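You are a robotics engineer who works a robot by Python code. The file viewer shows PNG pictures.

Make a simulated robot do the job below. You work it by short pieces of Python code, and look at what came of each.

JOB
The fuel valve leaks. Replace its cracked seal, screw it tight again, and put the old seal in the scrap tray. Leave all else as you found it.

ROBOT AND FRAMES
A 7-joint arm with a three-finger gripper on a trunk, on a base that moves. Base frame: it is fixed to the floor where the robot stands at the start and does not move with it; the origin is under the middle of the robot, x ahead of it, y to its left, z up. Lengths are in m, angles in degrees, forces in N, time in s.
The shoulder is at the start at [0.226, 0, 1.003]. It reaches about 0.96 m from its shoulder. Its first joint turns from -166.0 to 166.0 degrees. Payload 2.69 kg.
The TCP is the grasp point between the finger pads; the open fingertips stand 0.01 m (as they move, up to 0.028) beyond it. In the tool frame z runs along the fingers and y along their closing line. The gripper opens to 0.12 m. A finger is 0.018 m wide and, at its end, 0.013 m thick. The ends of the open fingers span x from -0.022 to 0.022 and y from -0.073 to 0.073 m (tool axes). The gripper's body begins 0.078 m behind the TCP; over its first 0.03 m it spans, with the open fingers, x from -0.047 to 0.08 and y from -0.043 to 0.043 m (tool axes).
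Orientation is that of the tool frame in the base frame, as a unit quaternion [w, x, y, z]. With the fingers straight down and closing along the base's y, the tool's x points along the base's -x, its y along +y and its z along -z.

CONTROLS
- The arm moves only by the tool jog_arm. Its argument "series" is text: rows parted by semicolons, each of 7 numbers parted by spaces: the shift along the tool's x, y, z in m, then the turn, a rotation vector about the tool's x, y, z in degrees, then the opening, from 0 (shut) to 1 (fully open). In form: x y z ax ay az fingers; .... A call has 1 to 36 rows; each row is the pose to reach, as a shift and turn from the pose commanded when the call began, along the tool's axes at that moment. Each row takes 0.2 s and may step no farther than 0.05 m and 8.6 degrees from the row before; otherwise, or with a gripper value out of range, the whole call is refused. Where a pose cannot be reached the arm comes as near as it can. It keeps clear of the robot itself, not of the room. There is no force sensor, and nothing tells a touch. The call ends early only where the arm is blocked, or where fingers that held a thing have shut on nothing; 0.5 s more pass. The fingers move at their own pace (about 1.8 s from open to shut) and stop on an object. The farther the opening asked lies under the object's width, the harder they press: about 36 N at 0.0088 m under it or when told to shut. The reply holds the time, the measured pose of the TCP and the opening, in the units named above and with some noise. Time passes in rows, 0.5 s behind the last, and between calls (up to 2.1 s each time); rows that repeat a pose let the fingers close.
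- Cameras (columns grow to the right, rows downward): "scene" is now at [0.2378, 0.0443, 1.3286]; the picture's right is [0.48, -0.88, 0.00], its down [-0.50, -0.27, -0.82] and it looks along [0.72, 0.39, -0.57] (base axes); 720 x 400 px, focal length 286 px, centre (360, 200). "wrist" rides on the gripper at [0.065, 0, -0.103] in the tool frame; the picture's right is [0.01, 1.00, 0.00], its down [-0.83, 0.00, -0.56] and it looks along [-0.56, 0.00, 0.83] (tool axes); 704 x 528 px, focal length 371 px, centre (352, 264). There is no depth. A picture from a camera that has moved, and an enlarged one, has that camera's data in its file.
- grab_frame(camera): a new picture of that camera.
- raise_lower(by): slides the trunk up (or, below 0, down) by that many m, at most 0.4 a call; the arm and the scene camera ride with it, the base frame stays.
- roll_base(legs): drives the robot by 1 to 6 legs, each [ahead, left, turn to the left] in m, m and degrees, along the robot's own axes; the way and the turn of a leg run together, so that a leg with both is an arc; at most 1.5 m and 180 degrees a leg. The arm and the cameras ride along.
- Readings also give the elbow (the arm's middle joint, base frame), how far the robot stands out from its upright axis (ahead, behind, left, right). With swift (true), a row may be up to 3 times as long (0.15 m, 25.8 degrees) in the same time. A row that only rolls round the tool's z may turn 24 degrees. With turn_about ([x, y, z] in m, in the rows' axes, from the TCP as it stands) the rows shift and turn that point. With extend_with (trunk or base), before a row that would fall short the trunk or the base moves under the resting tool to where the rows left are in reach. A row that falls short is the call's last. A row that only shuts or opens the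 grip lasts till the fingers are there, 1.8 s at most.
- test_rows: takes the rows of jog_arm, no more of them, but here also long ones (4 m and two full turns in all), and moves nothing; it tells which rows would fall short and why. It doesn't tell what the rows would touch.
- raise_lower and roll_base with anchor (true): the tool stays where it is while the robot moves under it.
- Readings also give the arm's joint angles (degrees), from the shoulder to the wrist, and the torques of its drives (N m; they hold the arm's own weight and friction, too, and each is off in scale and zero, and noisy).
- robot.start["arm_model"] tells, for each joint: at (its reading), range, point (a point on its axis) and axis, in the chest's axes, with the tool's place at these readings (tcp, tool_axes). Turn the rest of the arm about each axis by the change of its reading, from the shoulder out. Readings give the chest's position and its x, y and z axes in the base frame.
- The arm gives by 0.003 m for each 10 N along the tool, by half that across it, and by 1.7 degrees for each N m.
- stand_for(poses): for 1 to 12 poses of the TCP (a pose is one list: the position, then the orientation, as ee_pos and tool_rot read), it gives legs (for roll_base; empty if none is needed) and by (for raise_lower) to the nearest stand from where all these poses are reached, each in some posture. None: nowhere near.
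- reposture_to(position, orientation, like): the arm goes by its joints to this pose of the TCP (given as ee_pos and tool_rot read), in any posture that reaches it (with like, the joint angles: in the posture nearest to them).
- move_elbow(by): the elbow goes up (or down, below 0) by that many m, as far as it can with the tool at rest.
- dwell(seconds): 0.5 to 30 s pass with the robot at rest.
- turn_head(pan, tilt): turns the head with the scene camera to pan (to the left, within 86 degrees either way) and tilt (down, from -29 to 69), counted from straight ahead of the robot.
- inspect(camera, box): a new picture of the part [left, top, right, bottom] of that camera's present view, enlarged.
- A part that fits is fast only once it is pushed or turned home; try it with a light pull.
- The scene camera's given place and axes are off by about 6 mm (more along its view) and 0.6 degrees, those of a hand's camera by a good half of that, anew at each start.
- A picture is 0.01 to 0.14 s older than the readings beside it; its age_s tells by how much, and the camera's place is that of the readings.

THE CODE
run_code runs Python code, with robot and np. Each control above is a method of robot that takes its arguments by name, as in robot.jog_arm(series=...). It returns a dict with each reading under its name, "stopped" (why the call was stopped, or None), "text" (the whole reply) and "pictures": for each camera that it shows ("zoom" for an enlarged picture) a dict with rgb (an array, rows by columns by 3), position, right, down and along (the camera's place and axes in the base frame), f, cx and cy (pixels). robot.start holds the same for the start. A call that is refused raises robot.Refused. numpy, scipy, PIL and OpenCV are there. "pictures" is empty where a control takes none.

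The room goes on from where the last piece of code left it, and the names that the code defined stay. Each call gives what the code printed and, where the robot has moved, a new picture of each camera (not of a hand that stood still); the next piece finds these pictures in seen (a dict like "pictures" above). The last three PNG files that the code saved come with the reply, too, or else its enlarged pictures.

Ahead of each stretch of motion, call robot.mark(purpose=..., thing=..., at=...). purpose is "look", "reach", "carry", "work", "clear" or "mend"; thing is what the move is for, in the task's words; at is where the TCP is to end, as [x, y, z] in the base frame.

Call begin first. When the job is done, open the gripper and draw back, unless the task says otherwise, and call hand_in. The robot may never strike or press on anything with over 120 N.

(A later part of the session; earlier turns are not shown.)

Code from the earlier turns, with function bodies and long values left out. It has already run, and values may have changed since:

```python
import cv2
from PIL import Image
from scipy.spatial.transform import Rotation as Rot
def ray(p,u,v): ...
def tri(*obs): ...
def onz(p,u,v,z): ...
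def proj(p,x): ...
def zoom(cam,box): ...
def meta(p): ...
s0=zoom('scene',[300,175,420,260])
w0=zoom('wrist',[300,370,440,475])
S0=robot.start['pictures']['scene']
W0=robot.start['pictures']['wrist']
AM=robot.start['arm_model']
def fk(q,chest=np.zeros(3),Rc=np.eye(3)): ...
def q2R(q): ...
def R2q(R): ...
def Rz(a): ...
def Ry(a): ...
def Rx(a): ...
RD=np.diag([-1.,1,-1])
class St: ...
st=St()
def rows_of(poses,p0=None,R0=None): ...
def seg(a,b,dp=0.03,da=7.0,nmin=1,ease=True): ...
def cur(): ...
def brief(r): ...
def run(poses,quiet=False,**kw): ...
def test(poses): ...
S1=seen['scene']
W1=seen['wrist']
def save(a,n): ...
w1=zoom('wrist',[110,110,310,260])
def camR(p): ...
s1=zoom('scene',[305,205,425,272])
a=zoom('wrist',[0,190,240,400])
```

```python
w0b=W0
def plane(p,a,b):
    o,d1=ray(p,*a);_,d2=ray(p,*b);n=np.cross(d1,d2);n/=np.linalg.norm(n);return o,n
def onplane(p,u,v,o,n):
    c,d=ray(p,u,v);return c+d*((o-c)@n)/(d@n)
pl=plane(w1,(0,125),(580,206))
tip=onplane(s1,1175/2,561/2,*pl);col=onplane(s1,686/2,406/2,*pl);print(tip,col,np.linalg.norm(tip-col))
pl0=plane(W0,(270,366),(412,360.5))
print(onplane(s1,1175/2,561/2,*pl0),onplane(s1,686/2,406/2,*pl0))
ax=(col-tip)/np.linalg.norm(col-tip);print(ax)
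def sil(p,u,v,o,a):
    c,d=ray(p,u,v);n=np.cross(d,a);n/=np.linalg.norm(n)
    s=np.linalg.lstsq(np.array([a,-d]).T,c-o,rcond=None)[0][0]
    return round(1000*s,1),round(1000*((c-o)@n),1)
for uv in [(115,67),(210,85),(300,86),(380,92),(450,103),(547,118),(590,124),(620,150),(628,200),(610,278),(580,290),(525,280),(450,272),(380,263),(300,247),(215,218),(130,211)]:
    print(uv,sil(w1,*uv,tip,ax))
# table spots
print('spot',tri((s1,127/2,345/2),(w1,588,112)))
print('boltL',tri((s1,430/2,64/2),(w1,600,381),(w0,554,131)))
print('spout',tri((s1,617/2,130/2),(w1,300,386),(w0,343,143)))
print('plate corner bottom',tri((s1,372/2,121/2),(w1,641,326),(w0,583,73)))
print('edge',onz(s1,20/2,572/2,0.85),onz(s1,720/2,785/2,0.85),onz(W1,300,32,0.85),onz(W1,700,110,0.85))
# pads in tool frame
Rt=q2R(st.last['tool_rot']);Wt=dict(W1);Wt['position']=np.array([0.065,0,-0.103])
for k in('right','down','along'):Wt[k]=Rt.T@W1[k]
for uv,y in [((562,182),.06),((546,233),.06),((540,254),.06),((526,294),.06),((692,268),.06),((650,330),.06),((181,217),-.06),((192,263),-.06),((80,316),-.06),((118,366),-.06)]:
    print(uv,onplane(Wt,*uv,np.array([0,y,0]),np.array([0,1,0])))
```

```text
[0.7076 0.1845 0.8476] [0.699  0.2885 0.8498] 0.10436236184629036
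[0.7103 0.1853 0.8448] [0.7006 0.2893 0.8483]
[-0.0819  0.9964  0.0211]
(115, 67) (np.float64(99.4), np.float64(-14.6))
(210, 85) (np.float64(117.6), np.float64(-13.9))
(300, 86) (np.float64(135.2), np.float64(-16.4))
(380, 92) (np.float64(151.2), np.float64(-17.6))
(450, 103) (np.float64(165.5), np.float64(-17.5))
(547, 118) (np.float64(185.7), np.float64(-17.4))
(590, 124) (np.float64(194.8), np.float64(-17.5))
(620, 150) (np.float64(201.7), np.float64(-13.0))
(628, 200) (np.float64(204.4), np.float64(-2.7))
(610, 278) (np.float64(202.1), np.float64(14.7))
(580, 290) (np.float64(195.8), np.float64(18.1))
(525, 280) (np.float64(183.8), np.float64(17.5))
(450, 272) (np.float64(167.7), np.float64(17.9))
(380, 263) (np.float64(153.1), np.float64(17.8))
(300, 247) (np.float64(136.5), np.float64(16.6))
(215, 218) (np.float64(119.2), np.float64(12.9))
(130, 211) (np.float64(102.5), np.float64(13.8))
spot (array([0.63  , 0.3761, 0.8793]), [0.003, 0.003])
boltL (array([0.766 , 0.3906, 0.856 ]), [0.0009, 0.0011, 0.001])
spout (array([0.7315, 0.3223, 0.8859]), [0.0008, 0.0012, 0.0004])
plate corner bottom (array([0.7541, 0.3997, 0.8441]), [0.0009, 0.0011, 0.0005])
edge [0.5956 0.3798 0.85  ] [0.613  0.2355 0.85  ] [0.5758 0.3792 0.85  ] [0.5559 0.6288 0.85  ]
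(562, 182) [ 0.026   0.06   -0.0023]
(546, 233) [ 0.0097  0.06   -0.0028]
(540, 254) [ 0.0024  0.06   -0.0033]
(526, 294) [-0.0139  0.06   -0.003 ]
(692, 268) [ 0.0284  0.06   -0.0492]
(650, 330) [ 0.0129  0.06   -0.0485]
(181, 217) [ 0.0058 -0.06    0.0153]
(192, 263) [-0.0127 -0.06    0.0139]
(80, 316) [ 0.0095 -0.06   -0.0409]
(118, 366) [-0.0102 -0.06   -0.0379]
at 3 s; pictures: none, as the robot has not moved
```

```python
cz1=a
robot.mark(purpose='reach',thing='screwdriver',at=[0.69,0.352,0.98])
r=run(seg(cur(),([0.69,0.352,0.98],Rz(-85)@RD,0.055/0.12),dp=0.025,da=7))
```

```text
t 6.3 stopped None ee [0.6901, 0.3509, 0.9791] rot [-0.002, 0.677, 0.736, 0.001] grip 0.0542
 q [1.3, 106.5, -78.4, 73.2, -76.9, 105.3, -19.4] tau [-1.39, 15.61, 7.22, -3.08, -0.06, -0.07, -0.03] elbow [0.5722, 0.0294, 1.1124] chest [0.1262, 0.0002, 1.0024] base [0.0007, -0.0001, -0.2]
 err mm [ 0.1 -1.1 -0.9] deg [ 0.2393  0.0916 -0.218 ]
at 6 s; pictures: scene, wrist
```

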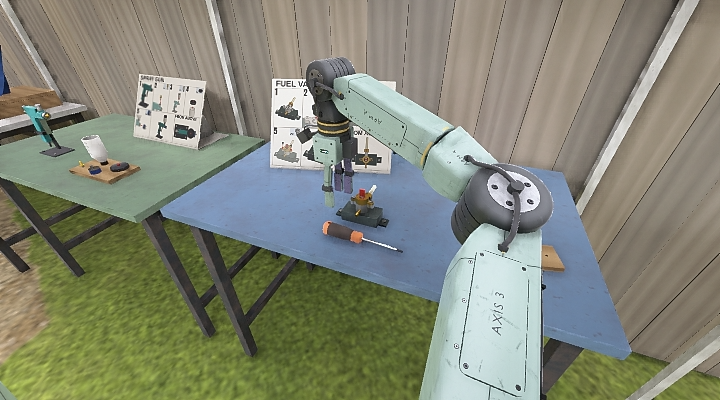

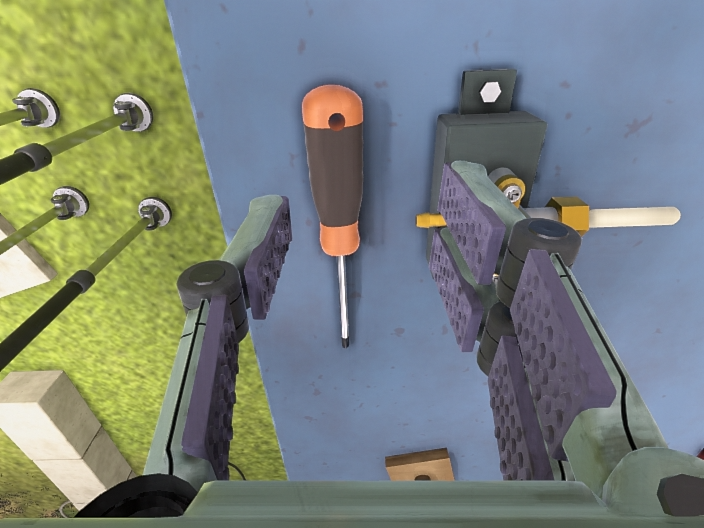

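```python
S2=seen['scene'];W2=seen['wrist']
for uv in [(35,107),(132,112),(70,203),(153,212),(55,275),(60,372)]: print(uv,onz(W2,*uv,0))
def big(p,n,k=2): save(np.array(Image.fromarray(p['rgb']).resize((p['rgb'].shape[1]*k,p['rgb'].shape[0]*k),Image.LANCZOS)),n)
w2=zoom('wrist',[400,55,640,235]);big(w2,'a.png')
w2b=zoom('wrist',[286,280,403,368]);big(w2b,'b.png')
s2=zoom('scene',[290,150,410,217]);big(s2,'c.png')
w2c=zoom('wrist',[215,80,455,260])
print(meta(W2))
R=q2R(st.last['tool_rot']);print(R.T@(W2['position']-st.last['ee_pos']),(R.T@camR(W2)).ravel())
```

```text
(35, 107) [-0.1636  0.1343  0.    ]
(132, 112) [0.0981 0.1447 0.    ]
(70, 203) [-0.1623 -0.1512  0.    ]
(153, 212) [ 0.093  -0.1597  0.    ]
(55, 275) [-0.3083 -0.4445  0.    ]
(60, 372) [-0.4695 -0.9786  0.    ]
{'position': array([0.685 , 0.4157, 1.0823]), 'right': array([ 0.9961,  0.0885, -0.0022]), 'down': array([ 0.075 , -0.8292,  0.5539]), 'along': array([ 0.0472, -0.5519, -0.8325]), 'f': 371.3, 'cx': 352.0, 'cy': 264.0, 'age_s': 0.027}
[ 0.0654  0.0002 -0.1029] [ 0.0051 -0.8302 -0.5575  1.      0.0049  0.0021  0.001  -0.5575  0.8301]
at 6 s; pictures: a.png, b.png, c.png
```

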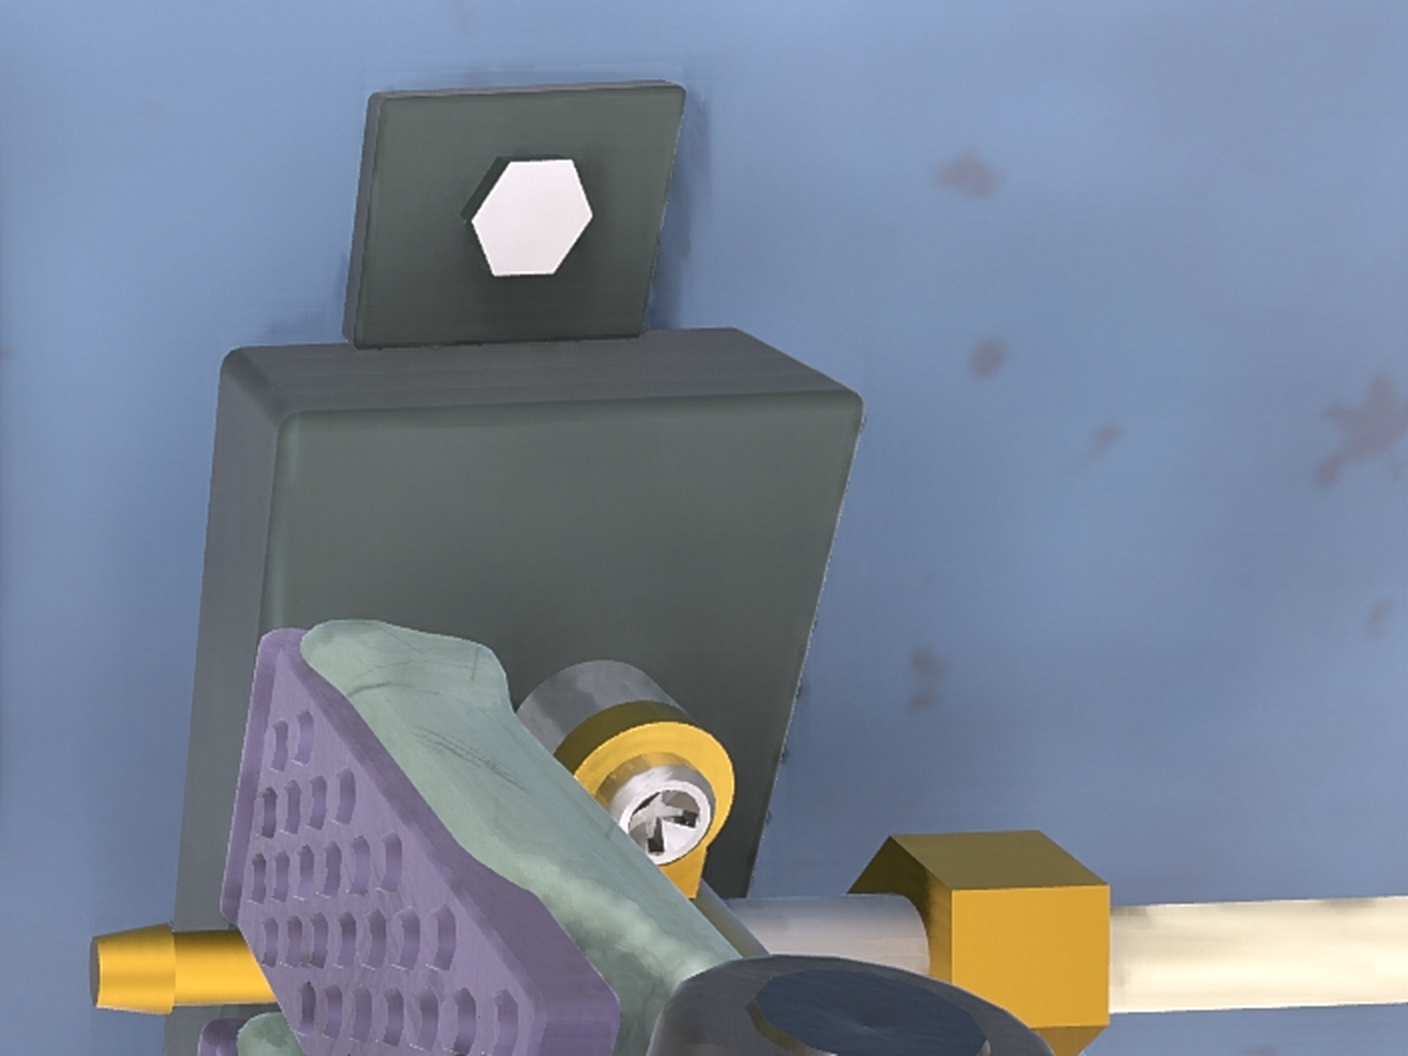

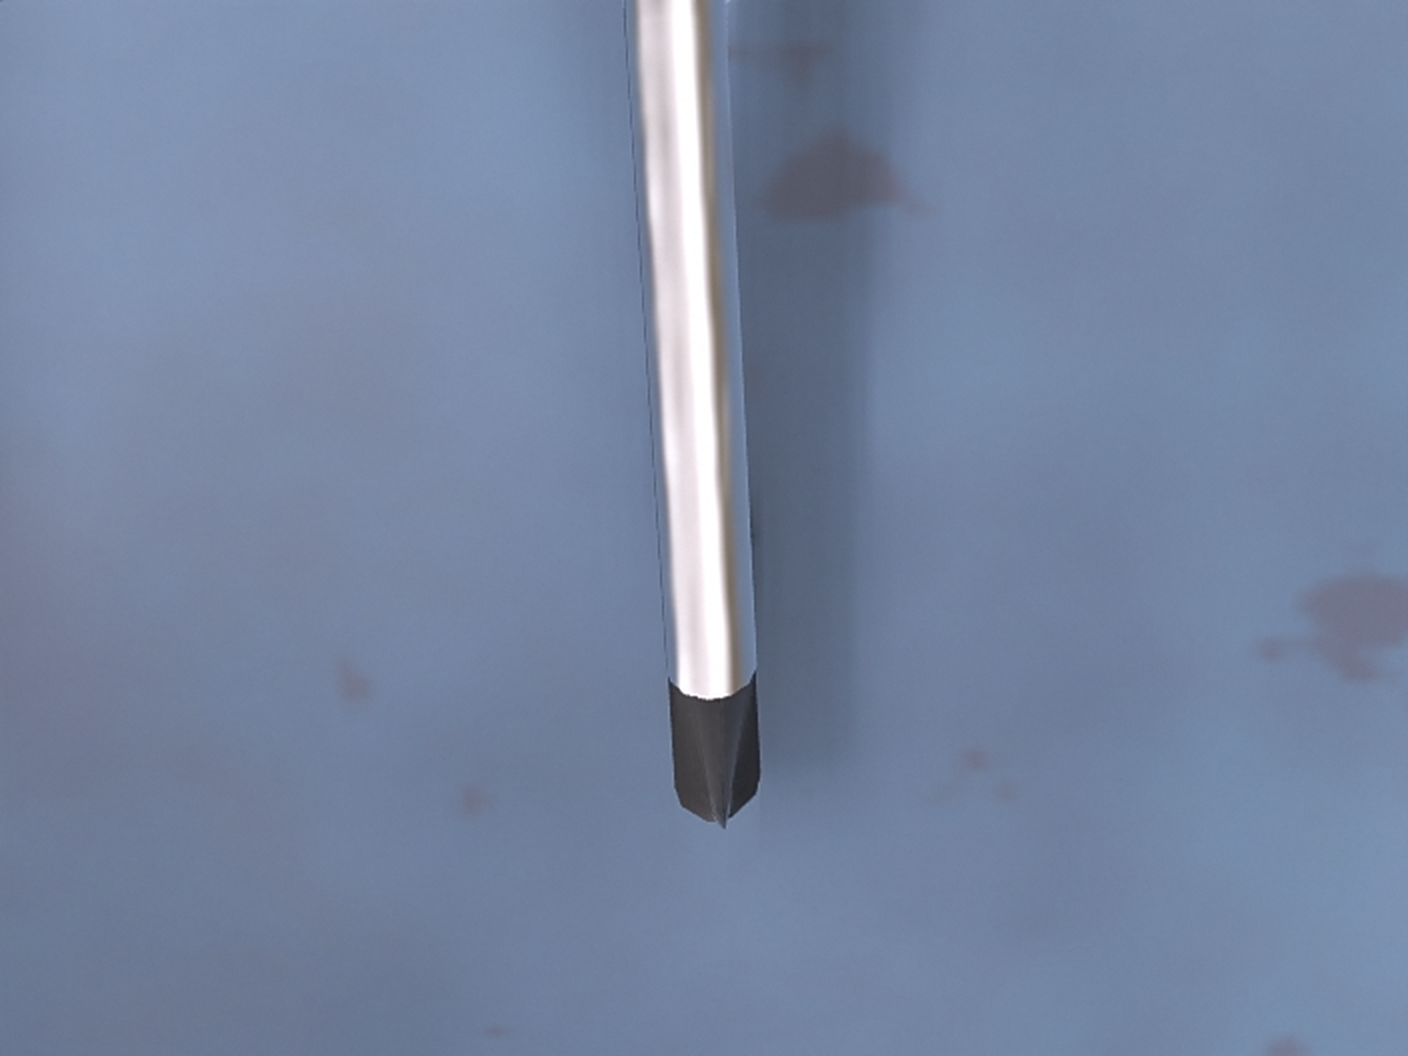

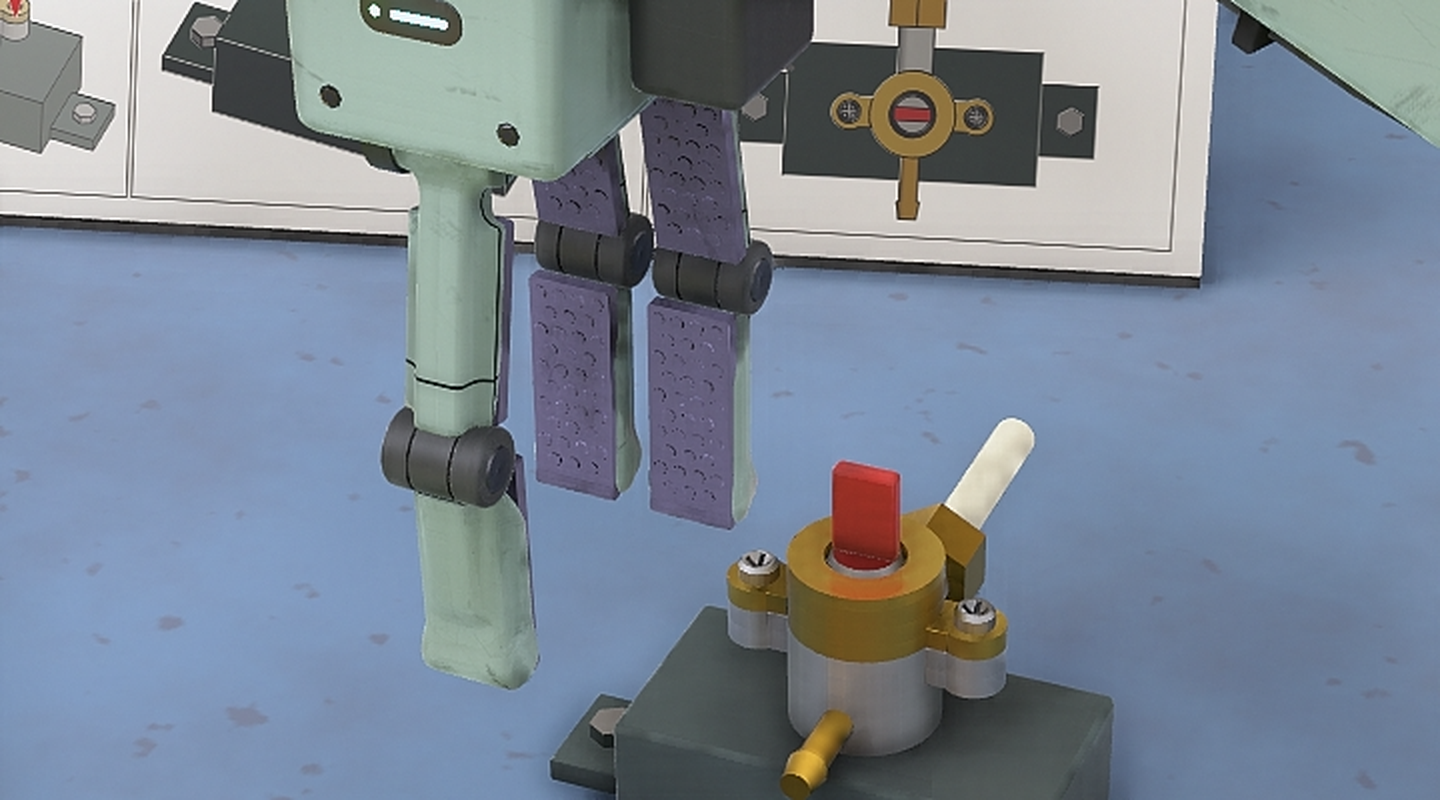

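```python
from scipy.optimize import least_squares
for p in (W0,W1,W2,w0,w1,w2,w2b,w2c,cz1): p['cam']='w'
for p in (S0,S1,S2,s0,s1,s2): p['cam']='s'
_zoom=zoom
def zoom(cam,box):
    p=dict(robot.inspect(camera=cam,box=[float(b) for b in box])['pictures']['zoom']);p['cam']=cam[0];return p
CAL={'w':np.zeros(6),'s':np.zeros(6)}
def C(p,cal=None):
    if p.get('done'): return p
    c=(cal or CAL)[p['cam']];R=camR(p);U,_,Vt=np.linalg.svd(R);R=U@Vt
    R2=R@Rot.from_rotvec(c[3:]).as_matrix();q=dict(p);q['position']=p['position']+R@c[:3]
    q['right'],q['down'],q['along']=R2.T;q['done']=True;return q
PTS={
'boltL':[(w2,266,108.5),(w1,600,382),(w0,554,131)],
'screwL':[(w2,333.5,409),(s2,379.5,280.5),(w0,449,306),(cz1,584,204)],
'screwR':[(s2,487.5,304.5),(w0,272,321)],
'spout':[(w2,48,485.5),(s2,398,392.5),(w1,300,386),(w0,343,143)],
'nut':[(w2,554.5,512),(s2,471,252.5)],
'boltR':[(s1,475,94),(w0,150,165)],
'T1':[(w2b,682,303.5),(s1,584,207.5)],
'T2':[(w2b,236,400),(s1,546.5,330.5)],
'sheetR':[(s2,601,137.5),(cz1,605.5,256)],
}
def BA(PTS,verbose=True,sig=1.0):
    names=list(PTS);X0=[tri(*[(C(p),u,v) for p,u,v in PTS[n]])[0] for n in names]
    x0=np.concatenate([CAL['w'],CAL['s'],[0.845]]+X0)
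    def res(x):
        cal={'w':x[:6],'s':x[6:12]};out=[x[:3]/0.004,x[3:6]/0.007,x[6:9]/0.007,x[9:12]/0.011];cache={}
        for i,n in enumerate(names):
            X=x[13+3*i:16+3*i]
            if n[0]=='T': out.append([(X[2]-x[12])/0.0001])
            for p,u,v in PTS[n]:
                if id(p) not in cache: cache[id(p)]=C(p,cal)
                out.append((proj(cache[id(p)],X)-[u,v])/(sig*(2 if n[0]=='T' else 1)))
        return np.concatenate(out)
    s=least_squares(res,x0,x_scale=0.001,loss='soft_l1');x=s.x
    sd=np.sqrt(np.diag(np.linalg.inv(s.jac.T@s.jac)))
    CAL['w']=x[:6];CAL['s']=x[6:12]
    print('w',x[:3]*1000,np.degrees(x[3:6]),'sd',sd[:3]*1000,np.degrees(sd[3:6]));print('s',x[6:9]*1000,np.degrees(x[9:12]),'sd',sd[6:9]*1000,np.degrees(sd[9:12]));print('table',x[12],sd[12])
    out={}
    for i,n in enumerate(names):
        X=x[13+3*i:16+3*i];out[n]=X
        if verbose: print(n,X,[tuple(np.round(proj(C(p),X)-[u,v],1).tolist()) for p,u,v in PTS[n]])
    return out
X=BA(PTS)
```

```text
w [-5.1131  0.1863  2.631 ] [ 0.0929  0.3147 -0.2472] sd [2.3616 3.0996 1.5416] [0.1532 0.2565 0.2291]
s [  3.0456  -0.9631 -12.9073] [-0.1797 -0.313  -0.6063] sd [5.4293 4.0969 8.1496] [0.2639 0.4312 0.3601]
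table 0.8495237130485012 0.0046531262494054915
boltL [0.7585 0.3873 0.8599] [(0.1, 0.0), (-0.6, 0.1), (0.6, -0.3)]
screwL [0.7637 0.3509 0.9139] [(0.0, 0.3), (0.1, -0.4), (0.5, -0.1), (0.0, -0.5)]
screwR [0.7701 0.301  0.9145] [(-0.0, -0.5), (-0.1, -0.3)]
spout [0.7261 0.3205 0.8883] [(-0.1, -0.2), (-0.3, 0.7), (0.3, 0.1), (-1.1, 0.5)]
nut [0.8146 0.3321 0.9053] [(-0.0, -0.0), (0.0, -0.0)]
boltR [0.7761 0.264  0.8595] [(-0.0, 0.5), (0.1, 0.3)]
T1 [0.7411 0.1978 0.8495] [(0.4, 0.5), (-1.7, 1.7)]
T2 [0.6794 0.1729 0.8495] [(-0.7, -0.8), (35.2, -3.0)]
sheetR [1.0246 0.3574 0.8552] [(-0.0, -0.1), (-0.0, -0.1)]
at 6 s; pictures: none, as the robot has not moved
```

```python
del PTS['T2']
def ortho(p,z,x0,x1,y0,y1,res=0.0003,img=None):
    p=C(p);xs=np.arange(x1,x0,-res);ys=np.arange(y1,y0,-res)
    Xg,Yg=np.meshgrid(xs,ys,indexing='ij');D=np.stack([Xg,Yg,np.full_like(Xg,z)],-1)-p['position']
    zz=np.maximum(D@p['along'],1e-3);u=(p['cx']+p['f']*(D@p['right'])/zz-0.5).astype(np.float32);v=(p['cy']+p['f']*(D@p['down'])/zz-0.5).astype(np.float32)
    return cv2.remap(np.ascontiguousarray(p['rgb'] if img is None else img),u,v,cv2.INTER_CUBIC)
def spots(p):
    a=p['rgb'].astype(np.float32)+1;g=cv2.GaussianBlur(a,(0,0),1.5)
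    ratio=np.log(g[...,0]/g[...,2]);blue=((ratio<-0.08)&(g[...,2]>g[...,1]+5)&(g[...,1]>g[...,0]-6)&(g[...,2]>90)).astype(np.uint8)
    blue=cv2.erode(blue,np.ones((25,25),np.uint8),borderValue=0)
    bg=cv2.medianBlur(np.clip((ratio+0.8)*255,0,255).astype(np.uint8),91)/255-0.8
    d=(ratio-bg);n,lab,stt,cen=cv2.connectedComponentsWithStats((d>0.06).astype(np.uint8));out=[]
    for i in range(1,n):
        if stt[i,4]<8: continue
        m=lab==i
        if blue[m].min()==0 or d[m].max()<0.1: continue
        vv,uu=np.nonzero(m);w=np.maximum(d[m]-0.45*d[m].max(),0);out.append((float((uu*w).sum()/w.sum())+0.5,float((vv*w).sum()/w.sum())+0.5))
    return out
TP=[w0,w1,w2,w2b,w2c,s0,s1,s2,zoom('wrist',[170,0,410,180]),zoom('wrist',[464,0,704,180]),zoom('wrist',[560,230,704,338]),zoom('wrist',[270,330,470,480]),zoom('scene',[230,175,350,242]),zoom('scene',[330,230,450,297]),W1]
SP={id(p):spots(p) for p in TP};print([len(SP[id(p)]) for p in TP])
def tablepts(TP,z,tol=0.003):
    cl=[]
    for p in TP:
        if id(p) not in SP: SP[id(p)]=spots(p)
        c=C(p)
        for u,v in SP[id(p)]:
            x=onz(c,u,v,z)
            for k in cl:
                if np.linalg.norm(k[0]-x)<tol:
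                    k[1].append((p,u,v));break
            else: cl.append((x,[(p,u,v)]))
    out={}
    for i,(x,o) in enumerate(cl):
        if len({tuple(np.round(p['position'],2)) for p,_,_ in o})>=2 and len({id(p) for p,_,_ in o})==len(o): out['Ts%d'%i]=o
    return out
T=tablepts(TP,0.8495);print(len(T))
X=BA({**PTS,**T})
```

```text
[7, 3, 4, 4, 3, 9, 6, 4, 5, 5, 3, 11, 11, 8, 2]
12
w [-5.3679 -0.5036  2.8878] [ 0.1138  0.3867 -0.1447] sd [1.6211 2.4435 1.1687] [0.0879 0.1357 0.1103]
s [  4.1257   2.3742 -10.6169] [ 0.0133 -0.3888 -0.3806] sd [3.5023 2.6233 4.7275] [0.1557 0.268  0.1661]
table 0.8489309704234675 0.0034706641718814904
boltL [0.7589 0.3877 0.8586] [(0.1, 0.2), (-0.3, 0.1), (0.8, -0.3)]
screwL [0.7641 0.351  0.9127] [(0.1, 0.4), (0.0, -0.4), (0.6, -0.2), (0.0, -0.5)]
screwR [0.7702 0.301  0.9133] [(0.0, -0.7), (-0.1, -0.3)]
spout [0.7263 0.3206 0.8871] [(-0.1, -0.1), (-0.3, 0.9), (0.4, 0.1), (-1.0, 0.6)]
nut [0.8152 0.3322 0.9042] [(-0.1, -0.1), (0.3, -0.4)]
boltR [0.7756 0.2641 0.8587] [(-0.0, 0.7), (0.1, 0.4)]
T1 [0.7411 0.1983 0.8489] [(0.1, 0.5), (-1.3, 0.1)]
sheetR [1.0258 0.3578 0.8536] [(0.1, 0.1), (0.1, 0.1)]
Ts0 [0.7477 0.4077 0.8489] [(-0.7, -0.2), (-0.4, 0.4), (-0.1, -0.5)]
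Ts1 [0.8032 0.3941 0.8489] [(-0.0, -0.2), (-0.1, 0.4), (-0.1, -0.1), (0.0, 0.0)]
Ts4 [0.9597 0.2181 0.8489] [(0.6, -0.0), (-0.0, 0.3)]
Ts5 [0.9666 0.285  0.8489] [(-0.9, 0.1), (-0.8, -0.4), (-0.5, -0.3)]
Ts7 [0.6499 0.3378 0.8489] [(-0.7, -0.2), (0.1, -1.0), (0.4, 0.2), (0.1, -0.5), (0.5, 0.1)]
Ts16 [0.6615 0.2934 0.8489] [(-0.0, -0.1), (0.2, 0.1)]
Ts22 [0.6545 0.3988 0.8489] [(-0.1, -0.0), (0.0, -0.3), (-0.2, -0.0), (0.3, -0.2)]
Ts24 [0.5949 0.3582 0.8489] [(0.1, 0.0), (0.0, 0.0), (0.1, -0.0)]
Ts25 [0.6772 0.1336 0.8489] [(-0.1, 0.1), (0.1, -0.2), (0.2, 0.2)]
Ts33 [0.6366 0.1226 0.8489] [(-0.0, -0.5), (0.4, 0.1)]
Ts34 [0.6705 0.1219 0.8489] [(-0.3, -0.2), (0.3, -0.4)]
Ts36 [0.6749 0.1105 0.8489] [(0.0, -0.0), (0.0, 0.0)]
at 6 s; pictures: 035_zoom.png, 036_zoom.png, 037_zoom.png
```

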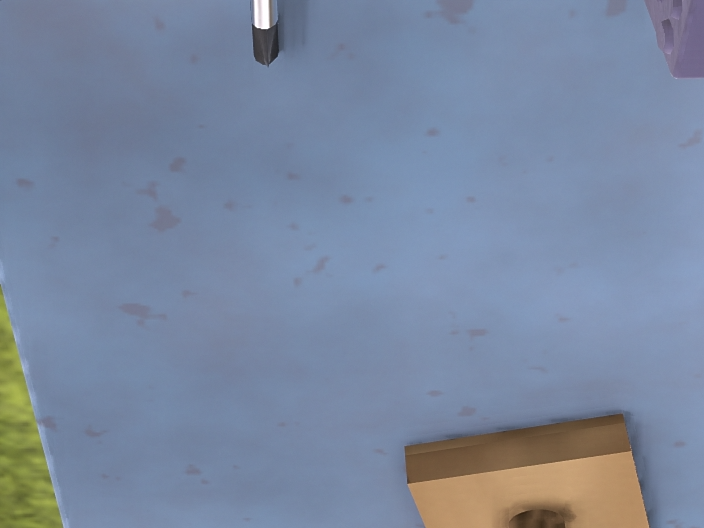

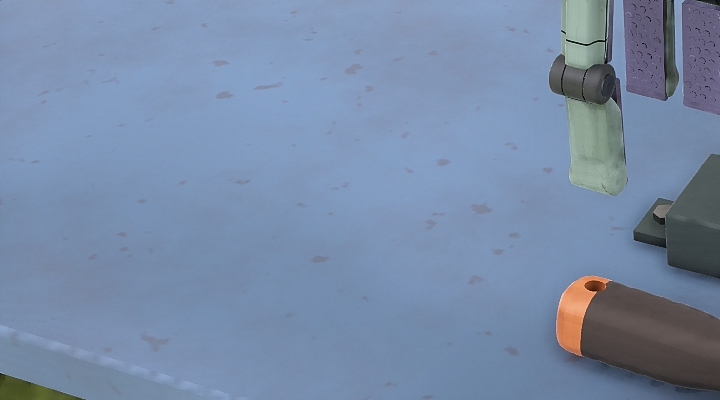

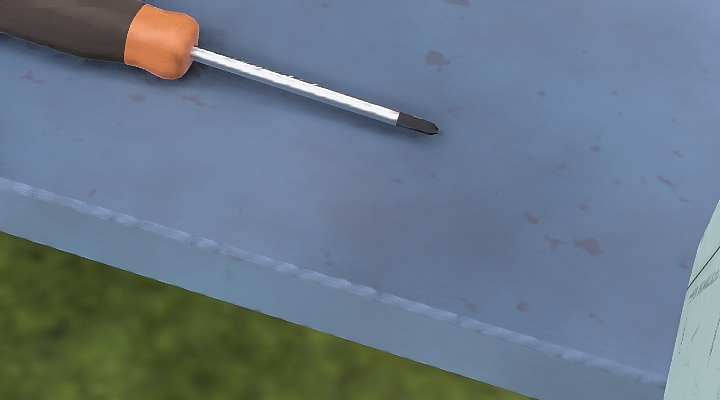

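```python
CO=np.array([0.0653,0,-0.1028]);CR=np.array([[0.0052,-0.8306,-0.5568],[1,0.0043,0.0029],[0,-0.5568,0.8306]]);U,_,Vt=np.linalg.svd(CR);CR=U@Vt
def tcp(p):
    R=camR(p);U,_,Vt=np.linalg.svd(R);R=U@Vt@CR.T;return p['position']-R@CO,R
pt,Rt=tcp(W2);print(pt)
for a,b in [((262,633),(537,482)),((222,915),(615,499)),((199,1030),(651,513))]:
    x,e=tri((C(w2),a[0]/2,a[1]/2),(C(s2),b[0]/2,b[1]/2));print(Rt.T@(x-pt)*1000,e)
def intool(p):
    pt,Rt=tcp(p);c=C(p);q=dict(c);q['position']=Rt.T@(c['position']-pt)
    for k in('right','down','along'):q[k]=Rt.T@c[k]
    return q
Wt=intool(W1);print(Wt['position'])
for uv,y in [((562,182),.06),((546,233),.06),((540,254),.06),((526,294),.06),((692,268),.06),((650,330),.06),((181,217),-.06),((192,263),-.06),((80,316),-.06),((118,366),-.06)]:
    print(uv,onplane(Wt,*uv,np.array([0,y,0]),np.array([0,1,0])))
# screwdriver axis
pa=plane(C(W2),(332.8,105),(345.5,340));pb=plane(C(w1),(0,125),(580,206))
tip=onplane(C(s1),1175/2,561/2,*pa);col=onplane(C(s1),686/2,406/2,*pa);print(tip,col)
print(onplane(C(w1),0,125,*pa),onplane(C(w1),580,206,*pa))
b=onplane(C(w1),580,206,*pa);ax=(b-tip)/np.linalg.norm(b-tip);print(ax,np.degrees(np.arctan2(ax[1],ax[0])))
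for uv in [(115,67),(210,85),(300,86),(380,92),(450,103),(547,118),(590,124),(620,150),(628,200),(610,278),(580,290),(525,280),(450,272),(380,263),(300,247),(215,218),(130,211)]:
    print(uv,[float(x) for x in sil(C(w1),*uv,tip,ax)])
print('edge',onz(C(W2),165,0,0.846),onz(C(W2),228,245,0.846),onz(C(W2),287,478,0.846),onz(C(s1),10,286,0.848))
```

```text
[0.6902 0.351  0.9793]
[21.9797 27.89   26.7735] [0.0, 0.0]
[ 3.97   27.881  26.0226] [0.0, 0.0]
[-4.5502 27.5503 26.739 ] [0.0002, 0.0002]
[ 0.0641 -0.0054 -0.1001]
(562, 182) [0.0225 0.06   0.0083]
(546, 233) [0.0051 0.06   0.0076]
(540, 254) [-0.0027  0.06    0.0069]
(526, 294) [-0.0202  0.06    0.007 ]
(692, 268) [ 0.025   0.06   -0.0421]
(650, 330) [ 0.0083  0.06   -0.0415]
(181, 217) [ 0.0091 -0.06    0.0092]
(192, 263) [-0.0082 -0.06    0.0082]
(80, 316) [ 0.0126 -0.06   -0.0428]
(118, 366) [-0.0057 -0.06   -0.0399]
[0.6973 0.1791 0.8546] [0.6849 0.2808 0.8597]
[0.6867 0.2667 0.8602] [0.6735 0.3742 0.8649]
[-0.1206  0.9913  0.0524] 96.93585244042897
(115, 67) [108.7, -12.9]
(210, 85) [125.8, -12.3]
(300, 86) [142.3, -14.7]
(380, 92) [157.1, -15.8]
(450, 103) [170.3, -15.8]
(547, 118) [189.0, -15.9]
(590, 124) [197.3, -16.0]
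(620, 150) [203.6, -11.9]
(628, 200) [206.2, -2.5]
(610, 278) [204.2, 13.3]
(580, 290) [198.5, 16.5]
(525, 280) [187.4, 16.1]
(450, 272) [172.7, 16.5]
(380, 263) [159.1, 16.7]
(300, 247) [143.8, 15.7]
(215, 218) [127.6, 12.4]
(130, 211) [112.0, 13.4]
edge [0.584  0.4127 0.846 ] [0.6032 0.2681 0.846 ] [ 0.6454 -0.0592  0.846 ] [0.5905 0.3783 0.848 ]
at 6 s; pictures: none, as the robot has not moved
```

```python
SD0=dict(tip=tip.copy(),ax=ax.copy());ZT=0.848
LIM=np.array(AM['range'])
def ikstep(q,p,R,chest,Rc=np.eye(3),it=30):
    q=np.array(q,float)
    for _ in range(it):
        x,Rr,pts,axs=fk(q,chest,Rc)
        e=np.concatenate([p-x,0.3*Rot.from_matrix(R@Rr.T).as_rotvec()])
        if np.linalg.norm(e)<1e-5:break
        J=np.vstack([np.cross(axs,x-pts).T,0.3*axs.T]);act=np.ones(7)
        for k in range(3):
            Ja=J*act;dq=np.degrees(Ja.T@np.linalg.solve(Ja@Ja.T+1e-6*np.eye(6),e))
            bad=((q>=LIM[:,1]-1e-6)&(dq>0))|((q<=LIM[:,0]+1e-6)&(dq<0))
            if not bad.any():break
            act[bad]=0
        dq*=min(1,10/np.abs(dq).max());q=np.clip(q+dq,LIM[:,0],LIM[:,1])
    return q,np.linalg.norm(e),pts[3]
def sim(q,way,chest,names=None):
    x,R,_,_=fk(q,chest);a=(x,R,0)
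    for i,b in enumerate(way):
        worst=0
        for p,R,g in seg(a,(b[0],b[1],0),dp=0.02,da=5):
            q,e,el=ikstep(q,p,R,chest);worst=max(worst,e)
        print(names[i] if names else i,np.round(q),'elbow',np.round(el,2),'err %.4f'%worst);a=(np.array(b[0]),b[1],0)
    return q
ch0=np.array(robot.start['chest position'])
sim(robot.start['joint angles'],[([0.55,0.40,0.98],Rz(16)@Ry(-35)@RD),([0.69,0.352,0.98],Rz(-85)@RD)],ch0)
def edge_x(y): return 0.5845-0.129*(y-0.4127)
for base,ye,hd in [((0.22,0.08),0.60,50),((0.2,0.05),0.55,50),((0.2,0.05),0.62,55)]:
    print('base',base,ye,hd)
    q=np.array(st.last['joint angles'])
    for s in np.linspace(0,1,15): q,e,el=ikstep(q,st.p,st.R,ch0+s*np.array([*base,0]))
    ch=ch0+np.array([*base,0]);t=Rz(hd)[:,0];E=np.array([edge_x(ye),ye,0.864])
    RH=Rz(hd)@Ry(-87)@RD
    way=[([0.677,0.3456,0.879],Rz(-83)@RD),([0.66,0.36,0.97],Rz(-83)@RD),(E+[0,0,0.1],Rz(hd)@RD),(E+[0,0,0.015],Rz(hd)@RD),(E-0.06*t+[0,0,0.04],Rz(hd)@Ry(-45)@RD),(E-0.07*t,RH),(E-0.018*t,RH),(E+[0,0,0.08],RH),([0.764,0.351,1.10],Rz(hd)@RD),([0.767,0.326,0.94],Rz(90)@RD),([1.15,0.1,0.95],Rz(0)@Ry(-30)@RD),([0.79,-0.01,0.91],RD)]
    sim(q,way,ch,'grasp lift over place mid pre axial up screw part tray seal'.split())
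```

```text
0 [  -0.  108.  -74.  115. -102.  103.  -83.] elbow [0.57 0.04 1.12] err 0.0000
1 [ -0. 100. -70.  73. -85. 112. -18.] elbow [0.58 0.04 1.08] err 0.0000
base (0.22, 0.08) 0.6 50
grasp [ 18. 101. -76. 130. -72.  93.  17.] elbow [0.79 0.   1.08] err 0.0000
lift [ 14. 108. -65. 123. -61.  99.  18.] elbow [0.78 0.03 1.13] err 0.0000
over [ -33.  100.  -71.   88.  -80.  109. -106.] elbow [0.72 0.3  1.08] err 0.0000
place [ -31.   94.  -77.   94.  -85.  103. -104.] elbow [0.74 0.29 1.03] err 0.0000
mid [ -27.  104.  -84.  133. -118.  100.  -72.] elbow [0.74 0.27 1.09] err 0.0000
pre [ -63.  122. -137.  138. -143.  115.  -23.] elbow [0.57 0.37 1.17] err 0.0000
axial [ -59.  124. -140.  133. -148.  106.  -26.] elbow [0.59 0.36 1.18] err 0.0000
up [ -41.  124. -117.  134. -152.  104.  -46.] elbow [0.66 0.3  1.19] err 0.0000
screw [  17.  118.  -62.   96.  -57.  111. -137.] elbow [0.75 0.02 1.19] err 0.0000
part [  21.   98.  -68.  116.  -72.  105. -171.] elbow [ 0.79 -0.02  1.07] err 0.0000
tray [  36.   95.  -73.   78. -108.   85. -140.] elbow [ 0.75 -0.1   1.04] err 0.0000
seal [  75.   87.  -64.  127.  -76.  112. -125.] elbow [ 0.57 -0.26  1.  ] err 0.0000
base (0.2, 0.05) 0.55 50
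grasp [ 14. 101. -78. 123. -74.  94.  14.] elbow [ 0.78 -0.    1.08] err 0.0000
lift [ 10. 108. -68. 117. -64. 100.  15.] elbow [0.76 0.02 1.13] err 0.0000
over [ -28.  100.  -70.   91.  -79.  109. -107.] elbow [0.72 0.25 1.07] err 0.0000
place [ -26.   93.  -76.   97.  -85.  103. -106.] elbow [0.73 0.24 1.03] err 0.0000
mid [ -21.  102.  -82.  136. -119.  100.  -75.] elbow [0.74 0.21 1.08] err 0.0000
pre [ -59.  123. -139.  142. -147.  115.  -22.] elbow [0.57 0.33 1.18] err 0.0000
axial [ -54.  124. -140.  137. -153.  107.  -26.] elbow [0.59 0.32 1.18] err 0.0000
up [ -34.  124. -116.  138. -156.  104.  -46.] elbow [0.66 0.25 1.19] err 0.0000
screw [  13.  121.  -68.   89.  -57.  109. -141.] elbow [0.73 0.02 1.2 ] err 0.0000
part [  15.   95.  -67.  110.  -77.  110. -172.] elbow [ 0.78 -0.01  1.05] err 0.0000
tray [  30.   93.  -70.   71. -113.   87. -142.] elbow [ 0.75 -0.1   1.03] err 0.0000
seal [  67.   85.  -63.  125.  -78.  115. -121.] elbow [ 0.59 -0.27  0.99] err 0.0000
base (0.2, 0.05) 0.62 55
grasp [ 14. 101. -78. 123. -74.  94.  14.] elbow [ 0.78 -0.    1.08] err 0.0000
lift [ 10. 108. -68. 117. -64. 100.  15.] elbow [0.76 0.02 1.13] err 0.0000
over [ -39.  102.  -75.   74.  -82.  108. -119.] elbow [0.68 0.3  1.09] err 0.0000
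place [ -37.   95.  -79.   80.  -87.  102. -117.] elbow [0.69 0.29 1.04] err 0.0000
mid [ -26.  102.  -85.  126. -122.   93.  -83.] elbow [0.73 0.23 1.08] err 0.0000
pre [ -47.  114. -128.  134. -164.  110.  -42.] elbow [0.64 0.32 1.13] err 0.0000
axial [ -47.  116. -131.  127. -164.  100.  -40.] elbow [0.64 0.31 1.14] err 0.0000
up [ -39.  124. -120.  128. -159.   93.  -48.] elbow [0.65 0.27 1.19] err 0.0000
screw [  13.  123.  -69.   89.  -56.  107. -147.] elbow [0.72 0.01 1.21] err 0.0000
part [  15.   95.  -67.  110.  -77.  110. -172.] elbow [ 0.78 -0.01  1.05] err 0.0000
tray [  30.   93.  -70.   71. -113.   87. -142.] elbow [ 0.75 -0.1   1.03] err 0.0000
seal [  67.   85.  -63.  125.  -78.  115. -121.] elbow [ 0.59 -0.27  0.99] err 0.0000
at 6 s; pictures: none, as the robot has not moved
```

```python
robot.mark(purpose='reach',thing='screwdriver',at=[0.677,0.346,0.879])
r=robot.roll_base(legs=[[0.21,0.08,0]],anchor=True);print(r['text']);st.last=r
r=robot.turn_head(pan=36,tilt=46);st.last=r;brief(r)
```

```text
t: 11.3
ee_pos: [0.6898, 0.3522, 0.98]
tool_rot: [-0.001, 0.676, 0.737, 0.001]
grip_width: 0.0542
joint angles: [17.4, 107.6, -65.5, 118.7, -62.3, 101.5, 13.1]
joint torques: [-1.96, 10.45, 6.45, -5.65, 0.01, 0.01, 0.03]
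elbow: [0.7685, 0.0087, 1.1297]
trunk travel left (down, up): [-0.581, 0.032]
robot x, y, heading: [0.2062, 0.08, 0.1]
stands out: [0.631, 0.306, 0.359, 0.306]
chest position: [0.3353, 0.0807, 1.0032]
chest axes: [[1.0, 0.0015, 0.0002], [-0.0015, 1.0, 0.0], [-0.0002, 0.0, 1.0]]
head pan, tilt: [28.5, 34.8]
t 12.4 stopped None ee [0.6901, 0.3523, 0.9798] rot [-0.001, 0.676, 0.737, 0.0] grip 0.0542
 q [17.4, 107.6, -65.5, 118.7, -62.4, 101.5, 13.0] tau [-2.13, 10.17, 6.54, -5.8, 0.01, 0.07, 0.02] elbow [0.7629, 0.0096, 1.1262] chest [0.3355, 0.0807, 1.0032] base [0.2062, 0.08, 0.1]
at 12 s; pictures: scene, wrist
```

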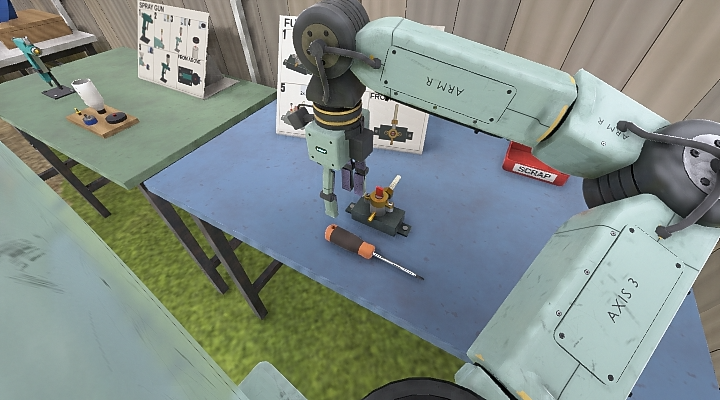

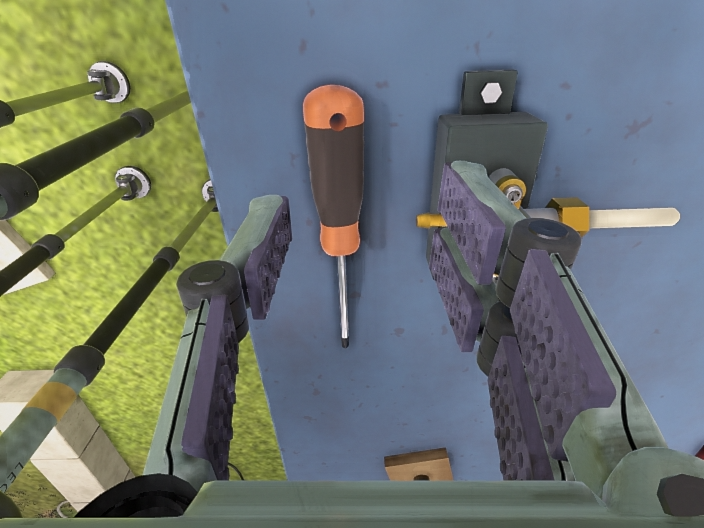

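```python
def snap():
    S=dict(robot.grab_frame(camera='scene')['pictures']['scene']);W=dict(robot.grab_frame(camera='wrist')['pictures']['wrist']);S['cam']='s';W['cam']='w';return S,W
def zat(full,x,k=6):
    u,v=proj(C(full),x);h,w=full['rgb'].shape[:2];bw,bh=w/k/2,h/k/2
    u=np.clip(u,bw,w-bw);v=np.clip(v,bh,h-bh)
    return zoom('scene' if full['cam']=='s' else 'wrist',[u-bw,v-bh,u+bw,v+bh])
S3,W3=snap();print(tcp(W3),tcp(W2))
s3=zat(S3,[0.767,0.326,0.89]);big(s3,'a.png')
w3=zoom('wrist',[400,55,640,235]);big(w3,'b.png')
for n in ('boltL','screwL','screwR','spout','nut','boltR'): print(n,2*proj(C(s3),X[n]),2*proj(C(w3),X[n]))
hd=47;ye=0.61
t=Rz(hd)[:,0];E=np.array([edge_x(ye),ye,0.864]);RH=Rz(hd)@Ry(-87)@RD
way=[([0.677,0.3456,0.879],Rz(-83)@RD),([0.66,0.36,0.97],Rz(-83)@RD),(E+[0,0,0.1],Rz(hd)@RD),(E+[0,0,0.015],Rz(hd)@RD),(E-0.06*t+[0,0,0.04],Rz(hd)@Ry(-45)@RD),(E-0.07*t,RH),(E-0.018*t,RH),(E+[0,0,0.08],RH),([0.764,0.351,1.10],Rz(hd)@RD)]
test([(np.array(p),R,0.45) for p,R in way]);
```

```text
(array([0.689 , 0.3509, 0.9788]), array([[-0.0865,  0.9962,  0.0002],
       [ 0.9962,  0.0865,  0.003 ],
       [ 0.0029,  0.0004, -1.    ]])) (array([0.6902, 0.351 , 0.9793]), array([[-0.0834,  0.9965, -0.0025],
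       [ 0.9965,  0.0834,  0.0033],
       [ 0.0035, -0.0023, -1.    ]]))
boltL [406.9234 394.7918] [543.09   220.9264]
screwL [592.7601 253.0238] [679.702  823.4462]
screwR [865.7281 358.8631] [ 564.5186 1325.2634]
spout [607.1433 574.4737] [104.9633 973.8212]
nut [848.9538 167.378 ] [1117.6663 1028.6838]
boltR [1042.2263  655.0099] [ 370.7396 1308.1313]
every row is in reach
at 12 s; pictures: scene, wrist, a.png, b.png
```

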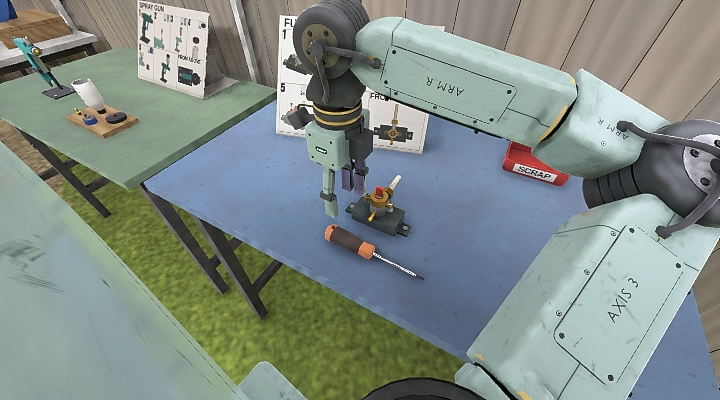

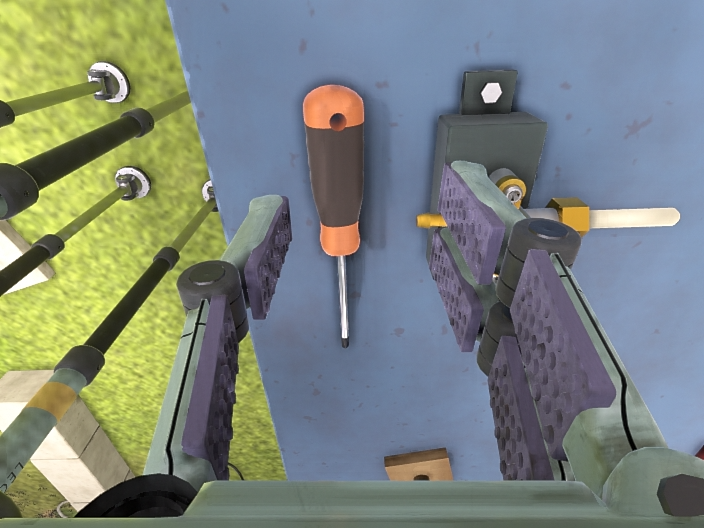

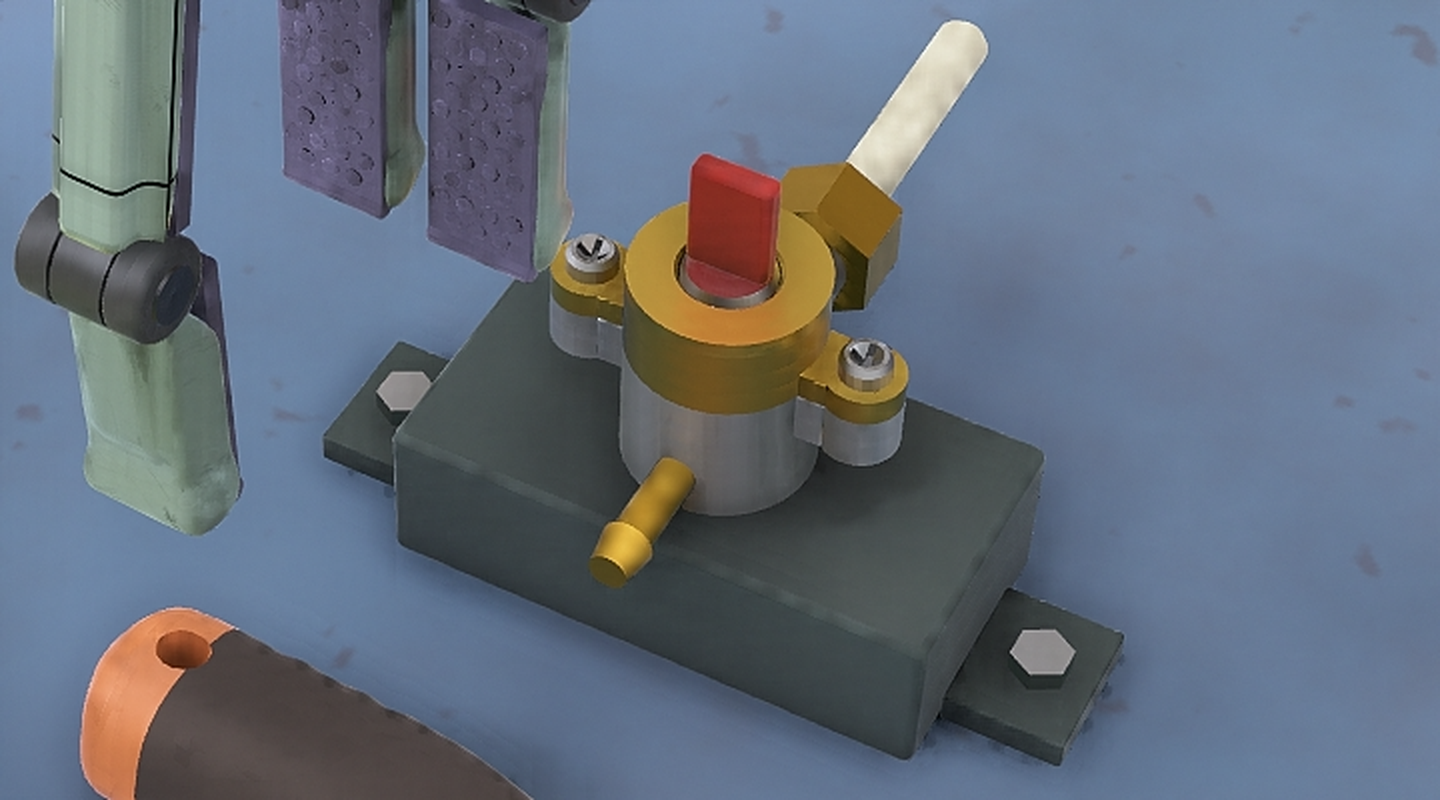

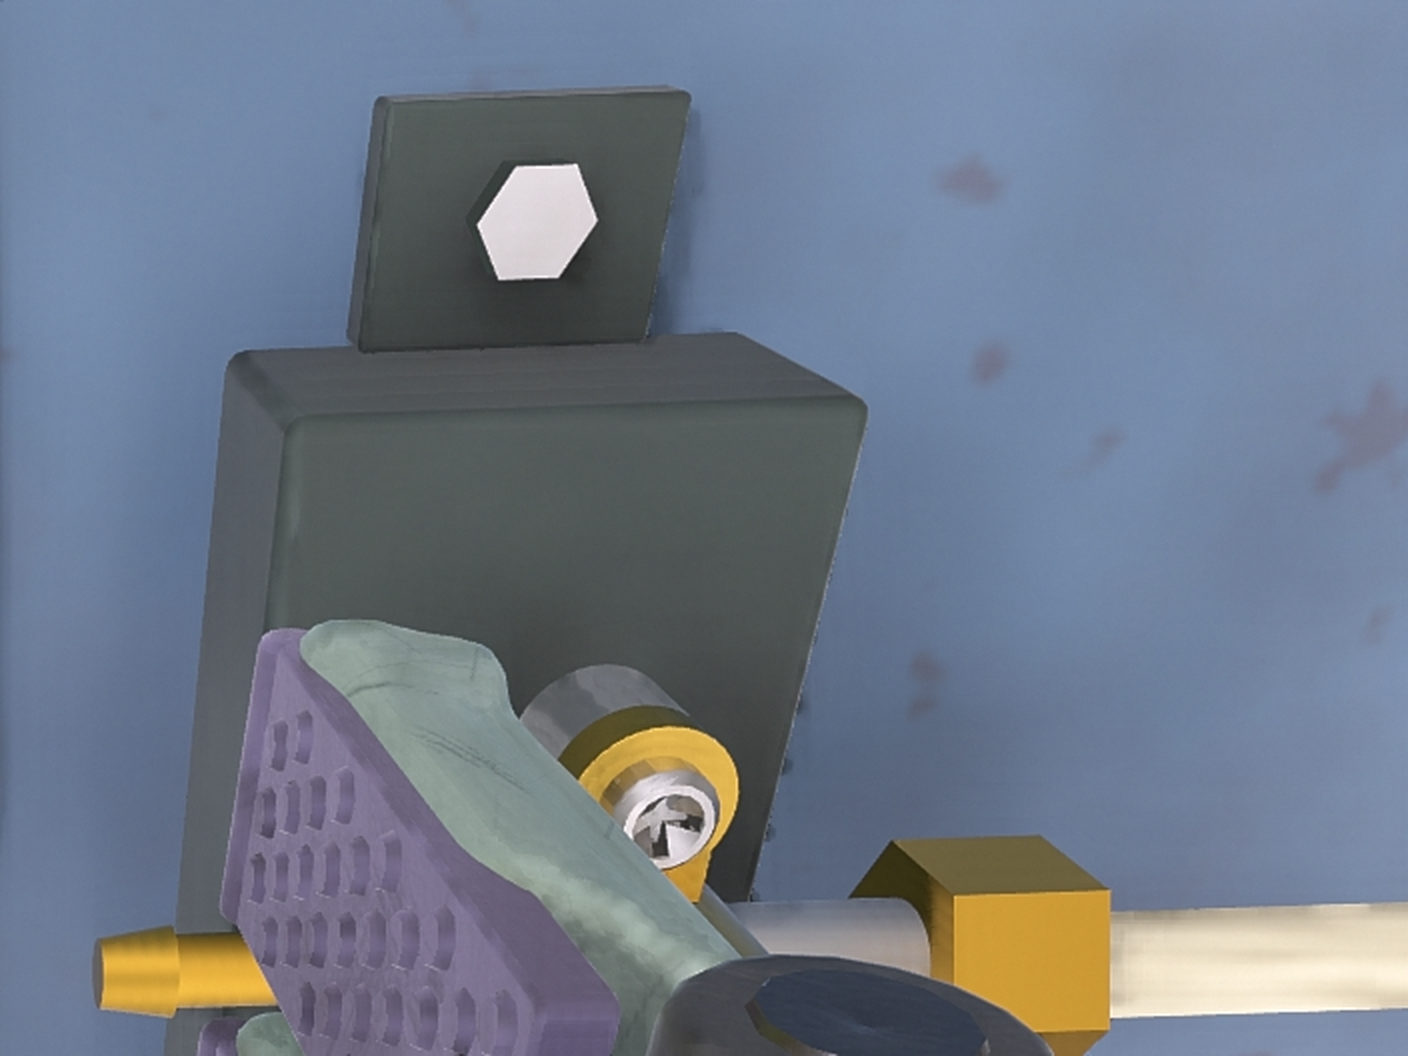

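```python
from math import comb
def sm(s): return s*s*(3-2*s)
def bez(ctrl,R1=None,g1=None,dp=0.03,da=7.5,rw=(0,1),gw=(0,1),start=None,nmin=2):
    p0,R0,g0=start or cur();R1=R0 if R1 is None else R1;g1=g0 if g1 is None else g1
    P=np.array([p0]+[np.array(c,float) for c in ctrl]);m=len(P)-1;rv=Rot.from_matrix(R0.T@R1).as_rotvec()
    def at(u):
        s=0.35*u+0.65*sm(u)
        return (sum(comb(m,i)*s**i*(1-s)**(m-i)*P[i] for i in range(m+1)),R0@Rot.from_rotvec(rv*np.clip((s-rw[0])/(rw[1]-rw[0]),0,1)).as_matrix(),g0+(g1-g0)*np.clip((s-gw[0])/(gw[1]-gw[0]),0,1))
    for n in range(nmin,200):
        ps=[at(i/n) for i in range(n+1)]
        if all(np.linalg.norm(a[0]-b[0])<=dp and np.degrees(Rot.from_matrix(a[1].T@b[1]).magnitude())<=da for a,b in zip(ps,ps[1:])): return ps[1:]
def grip(w,after=None,n=1):
    p,R,g=after or cur();return [(p,R,w/0.12)]*n
G0=SD0['tip']+0.168*SD0['ax'];G0[2]=0.880;RG0=Rz(-83.06)@RD
P=bez([G0+[0,0,0.06],G0],RG0,0.05/0.12,dp=0.022)
r=run(P+grip(0.02,P[-1],2))
```

```text
t 15.3 stopped None ee [0.676, 0.3463, 0.8791] rot [0.0, 0.664, 0.748, 0.0] grip 0.0332
 q [18.6, 101.4, -76.1, 128.6, -72.5, 93.5, 15.2] tau [-1.87, 9.33, 6.59, -4.22, 0.12, 0.05, 0.03] elbow [0.7788, 0.0007, 1.081] chest [0.3355, 0.0807, 1.0032] base [0.2062, 0.08, 0.1]
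 err mm [-1.0162  0.6999 -0.9   ] deg [ 0.     0.    -0.131]
at 15 s; pictures: scene, wrist
```

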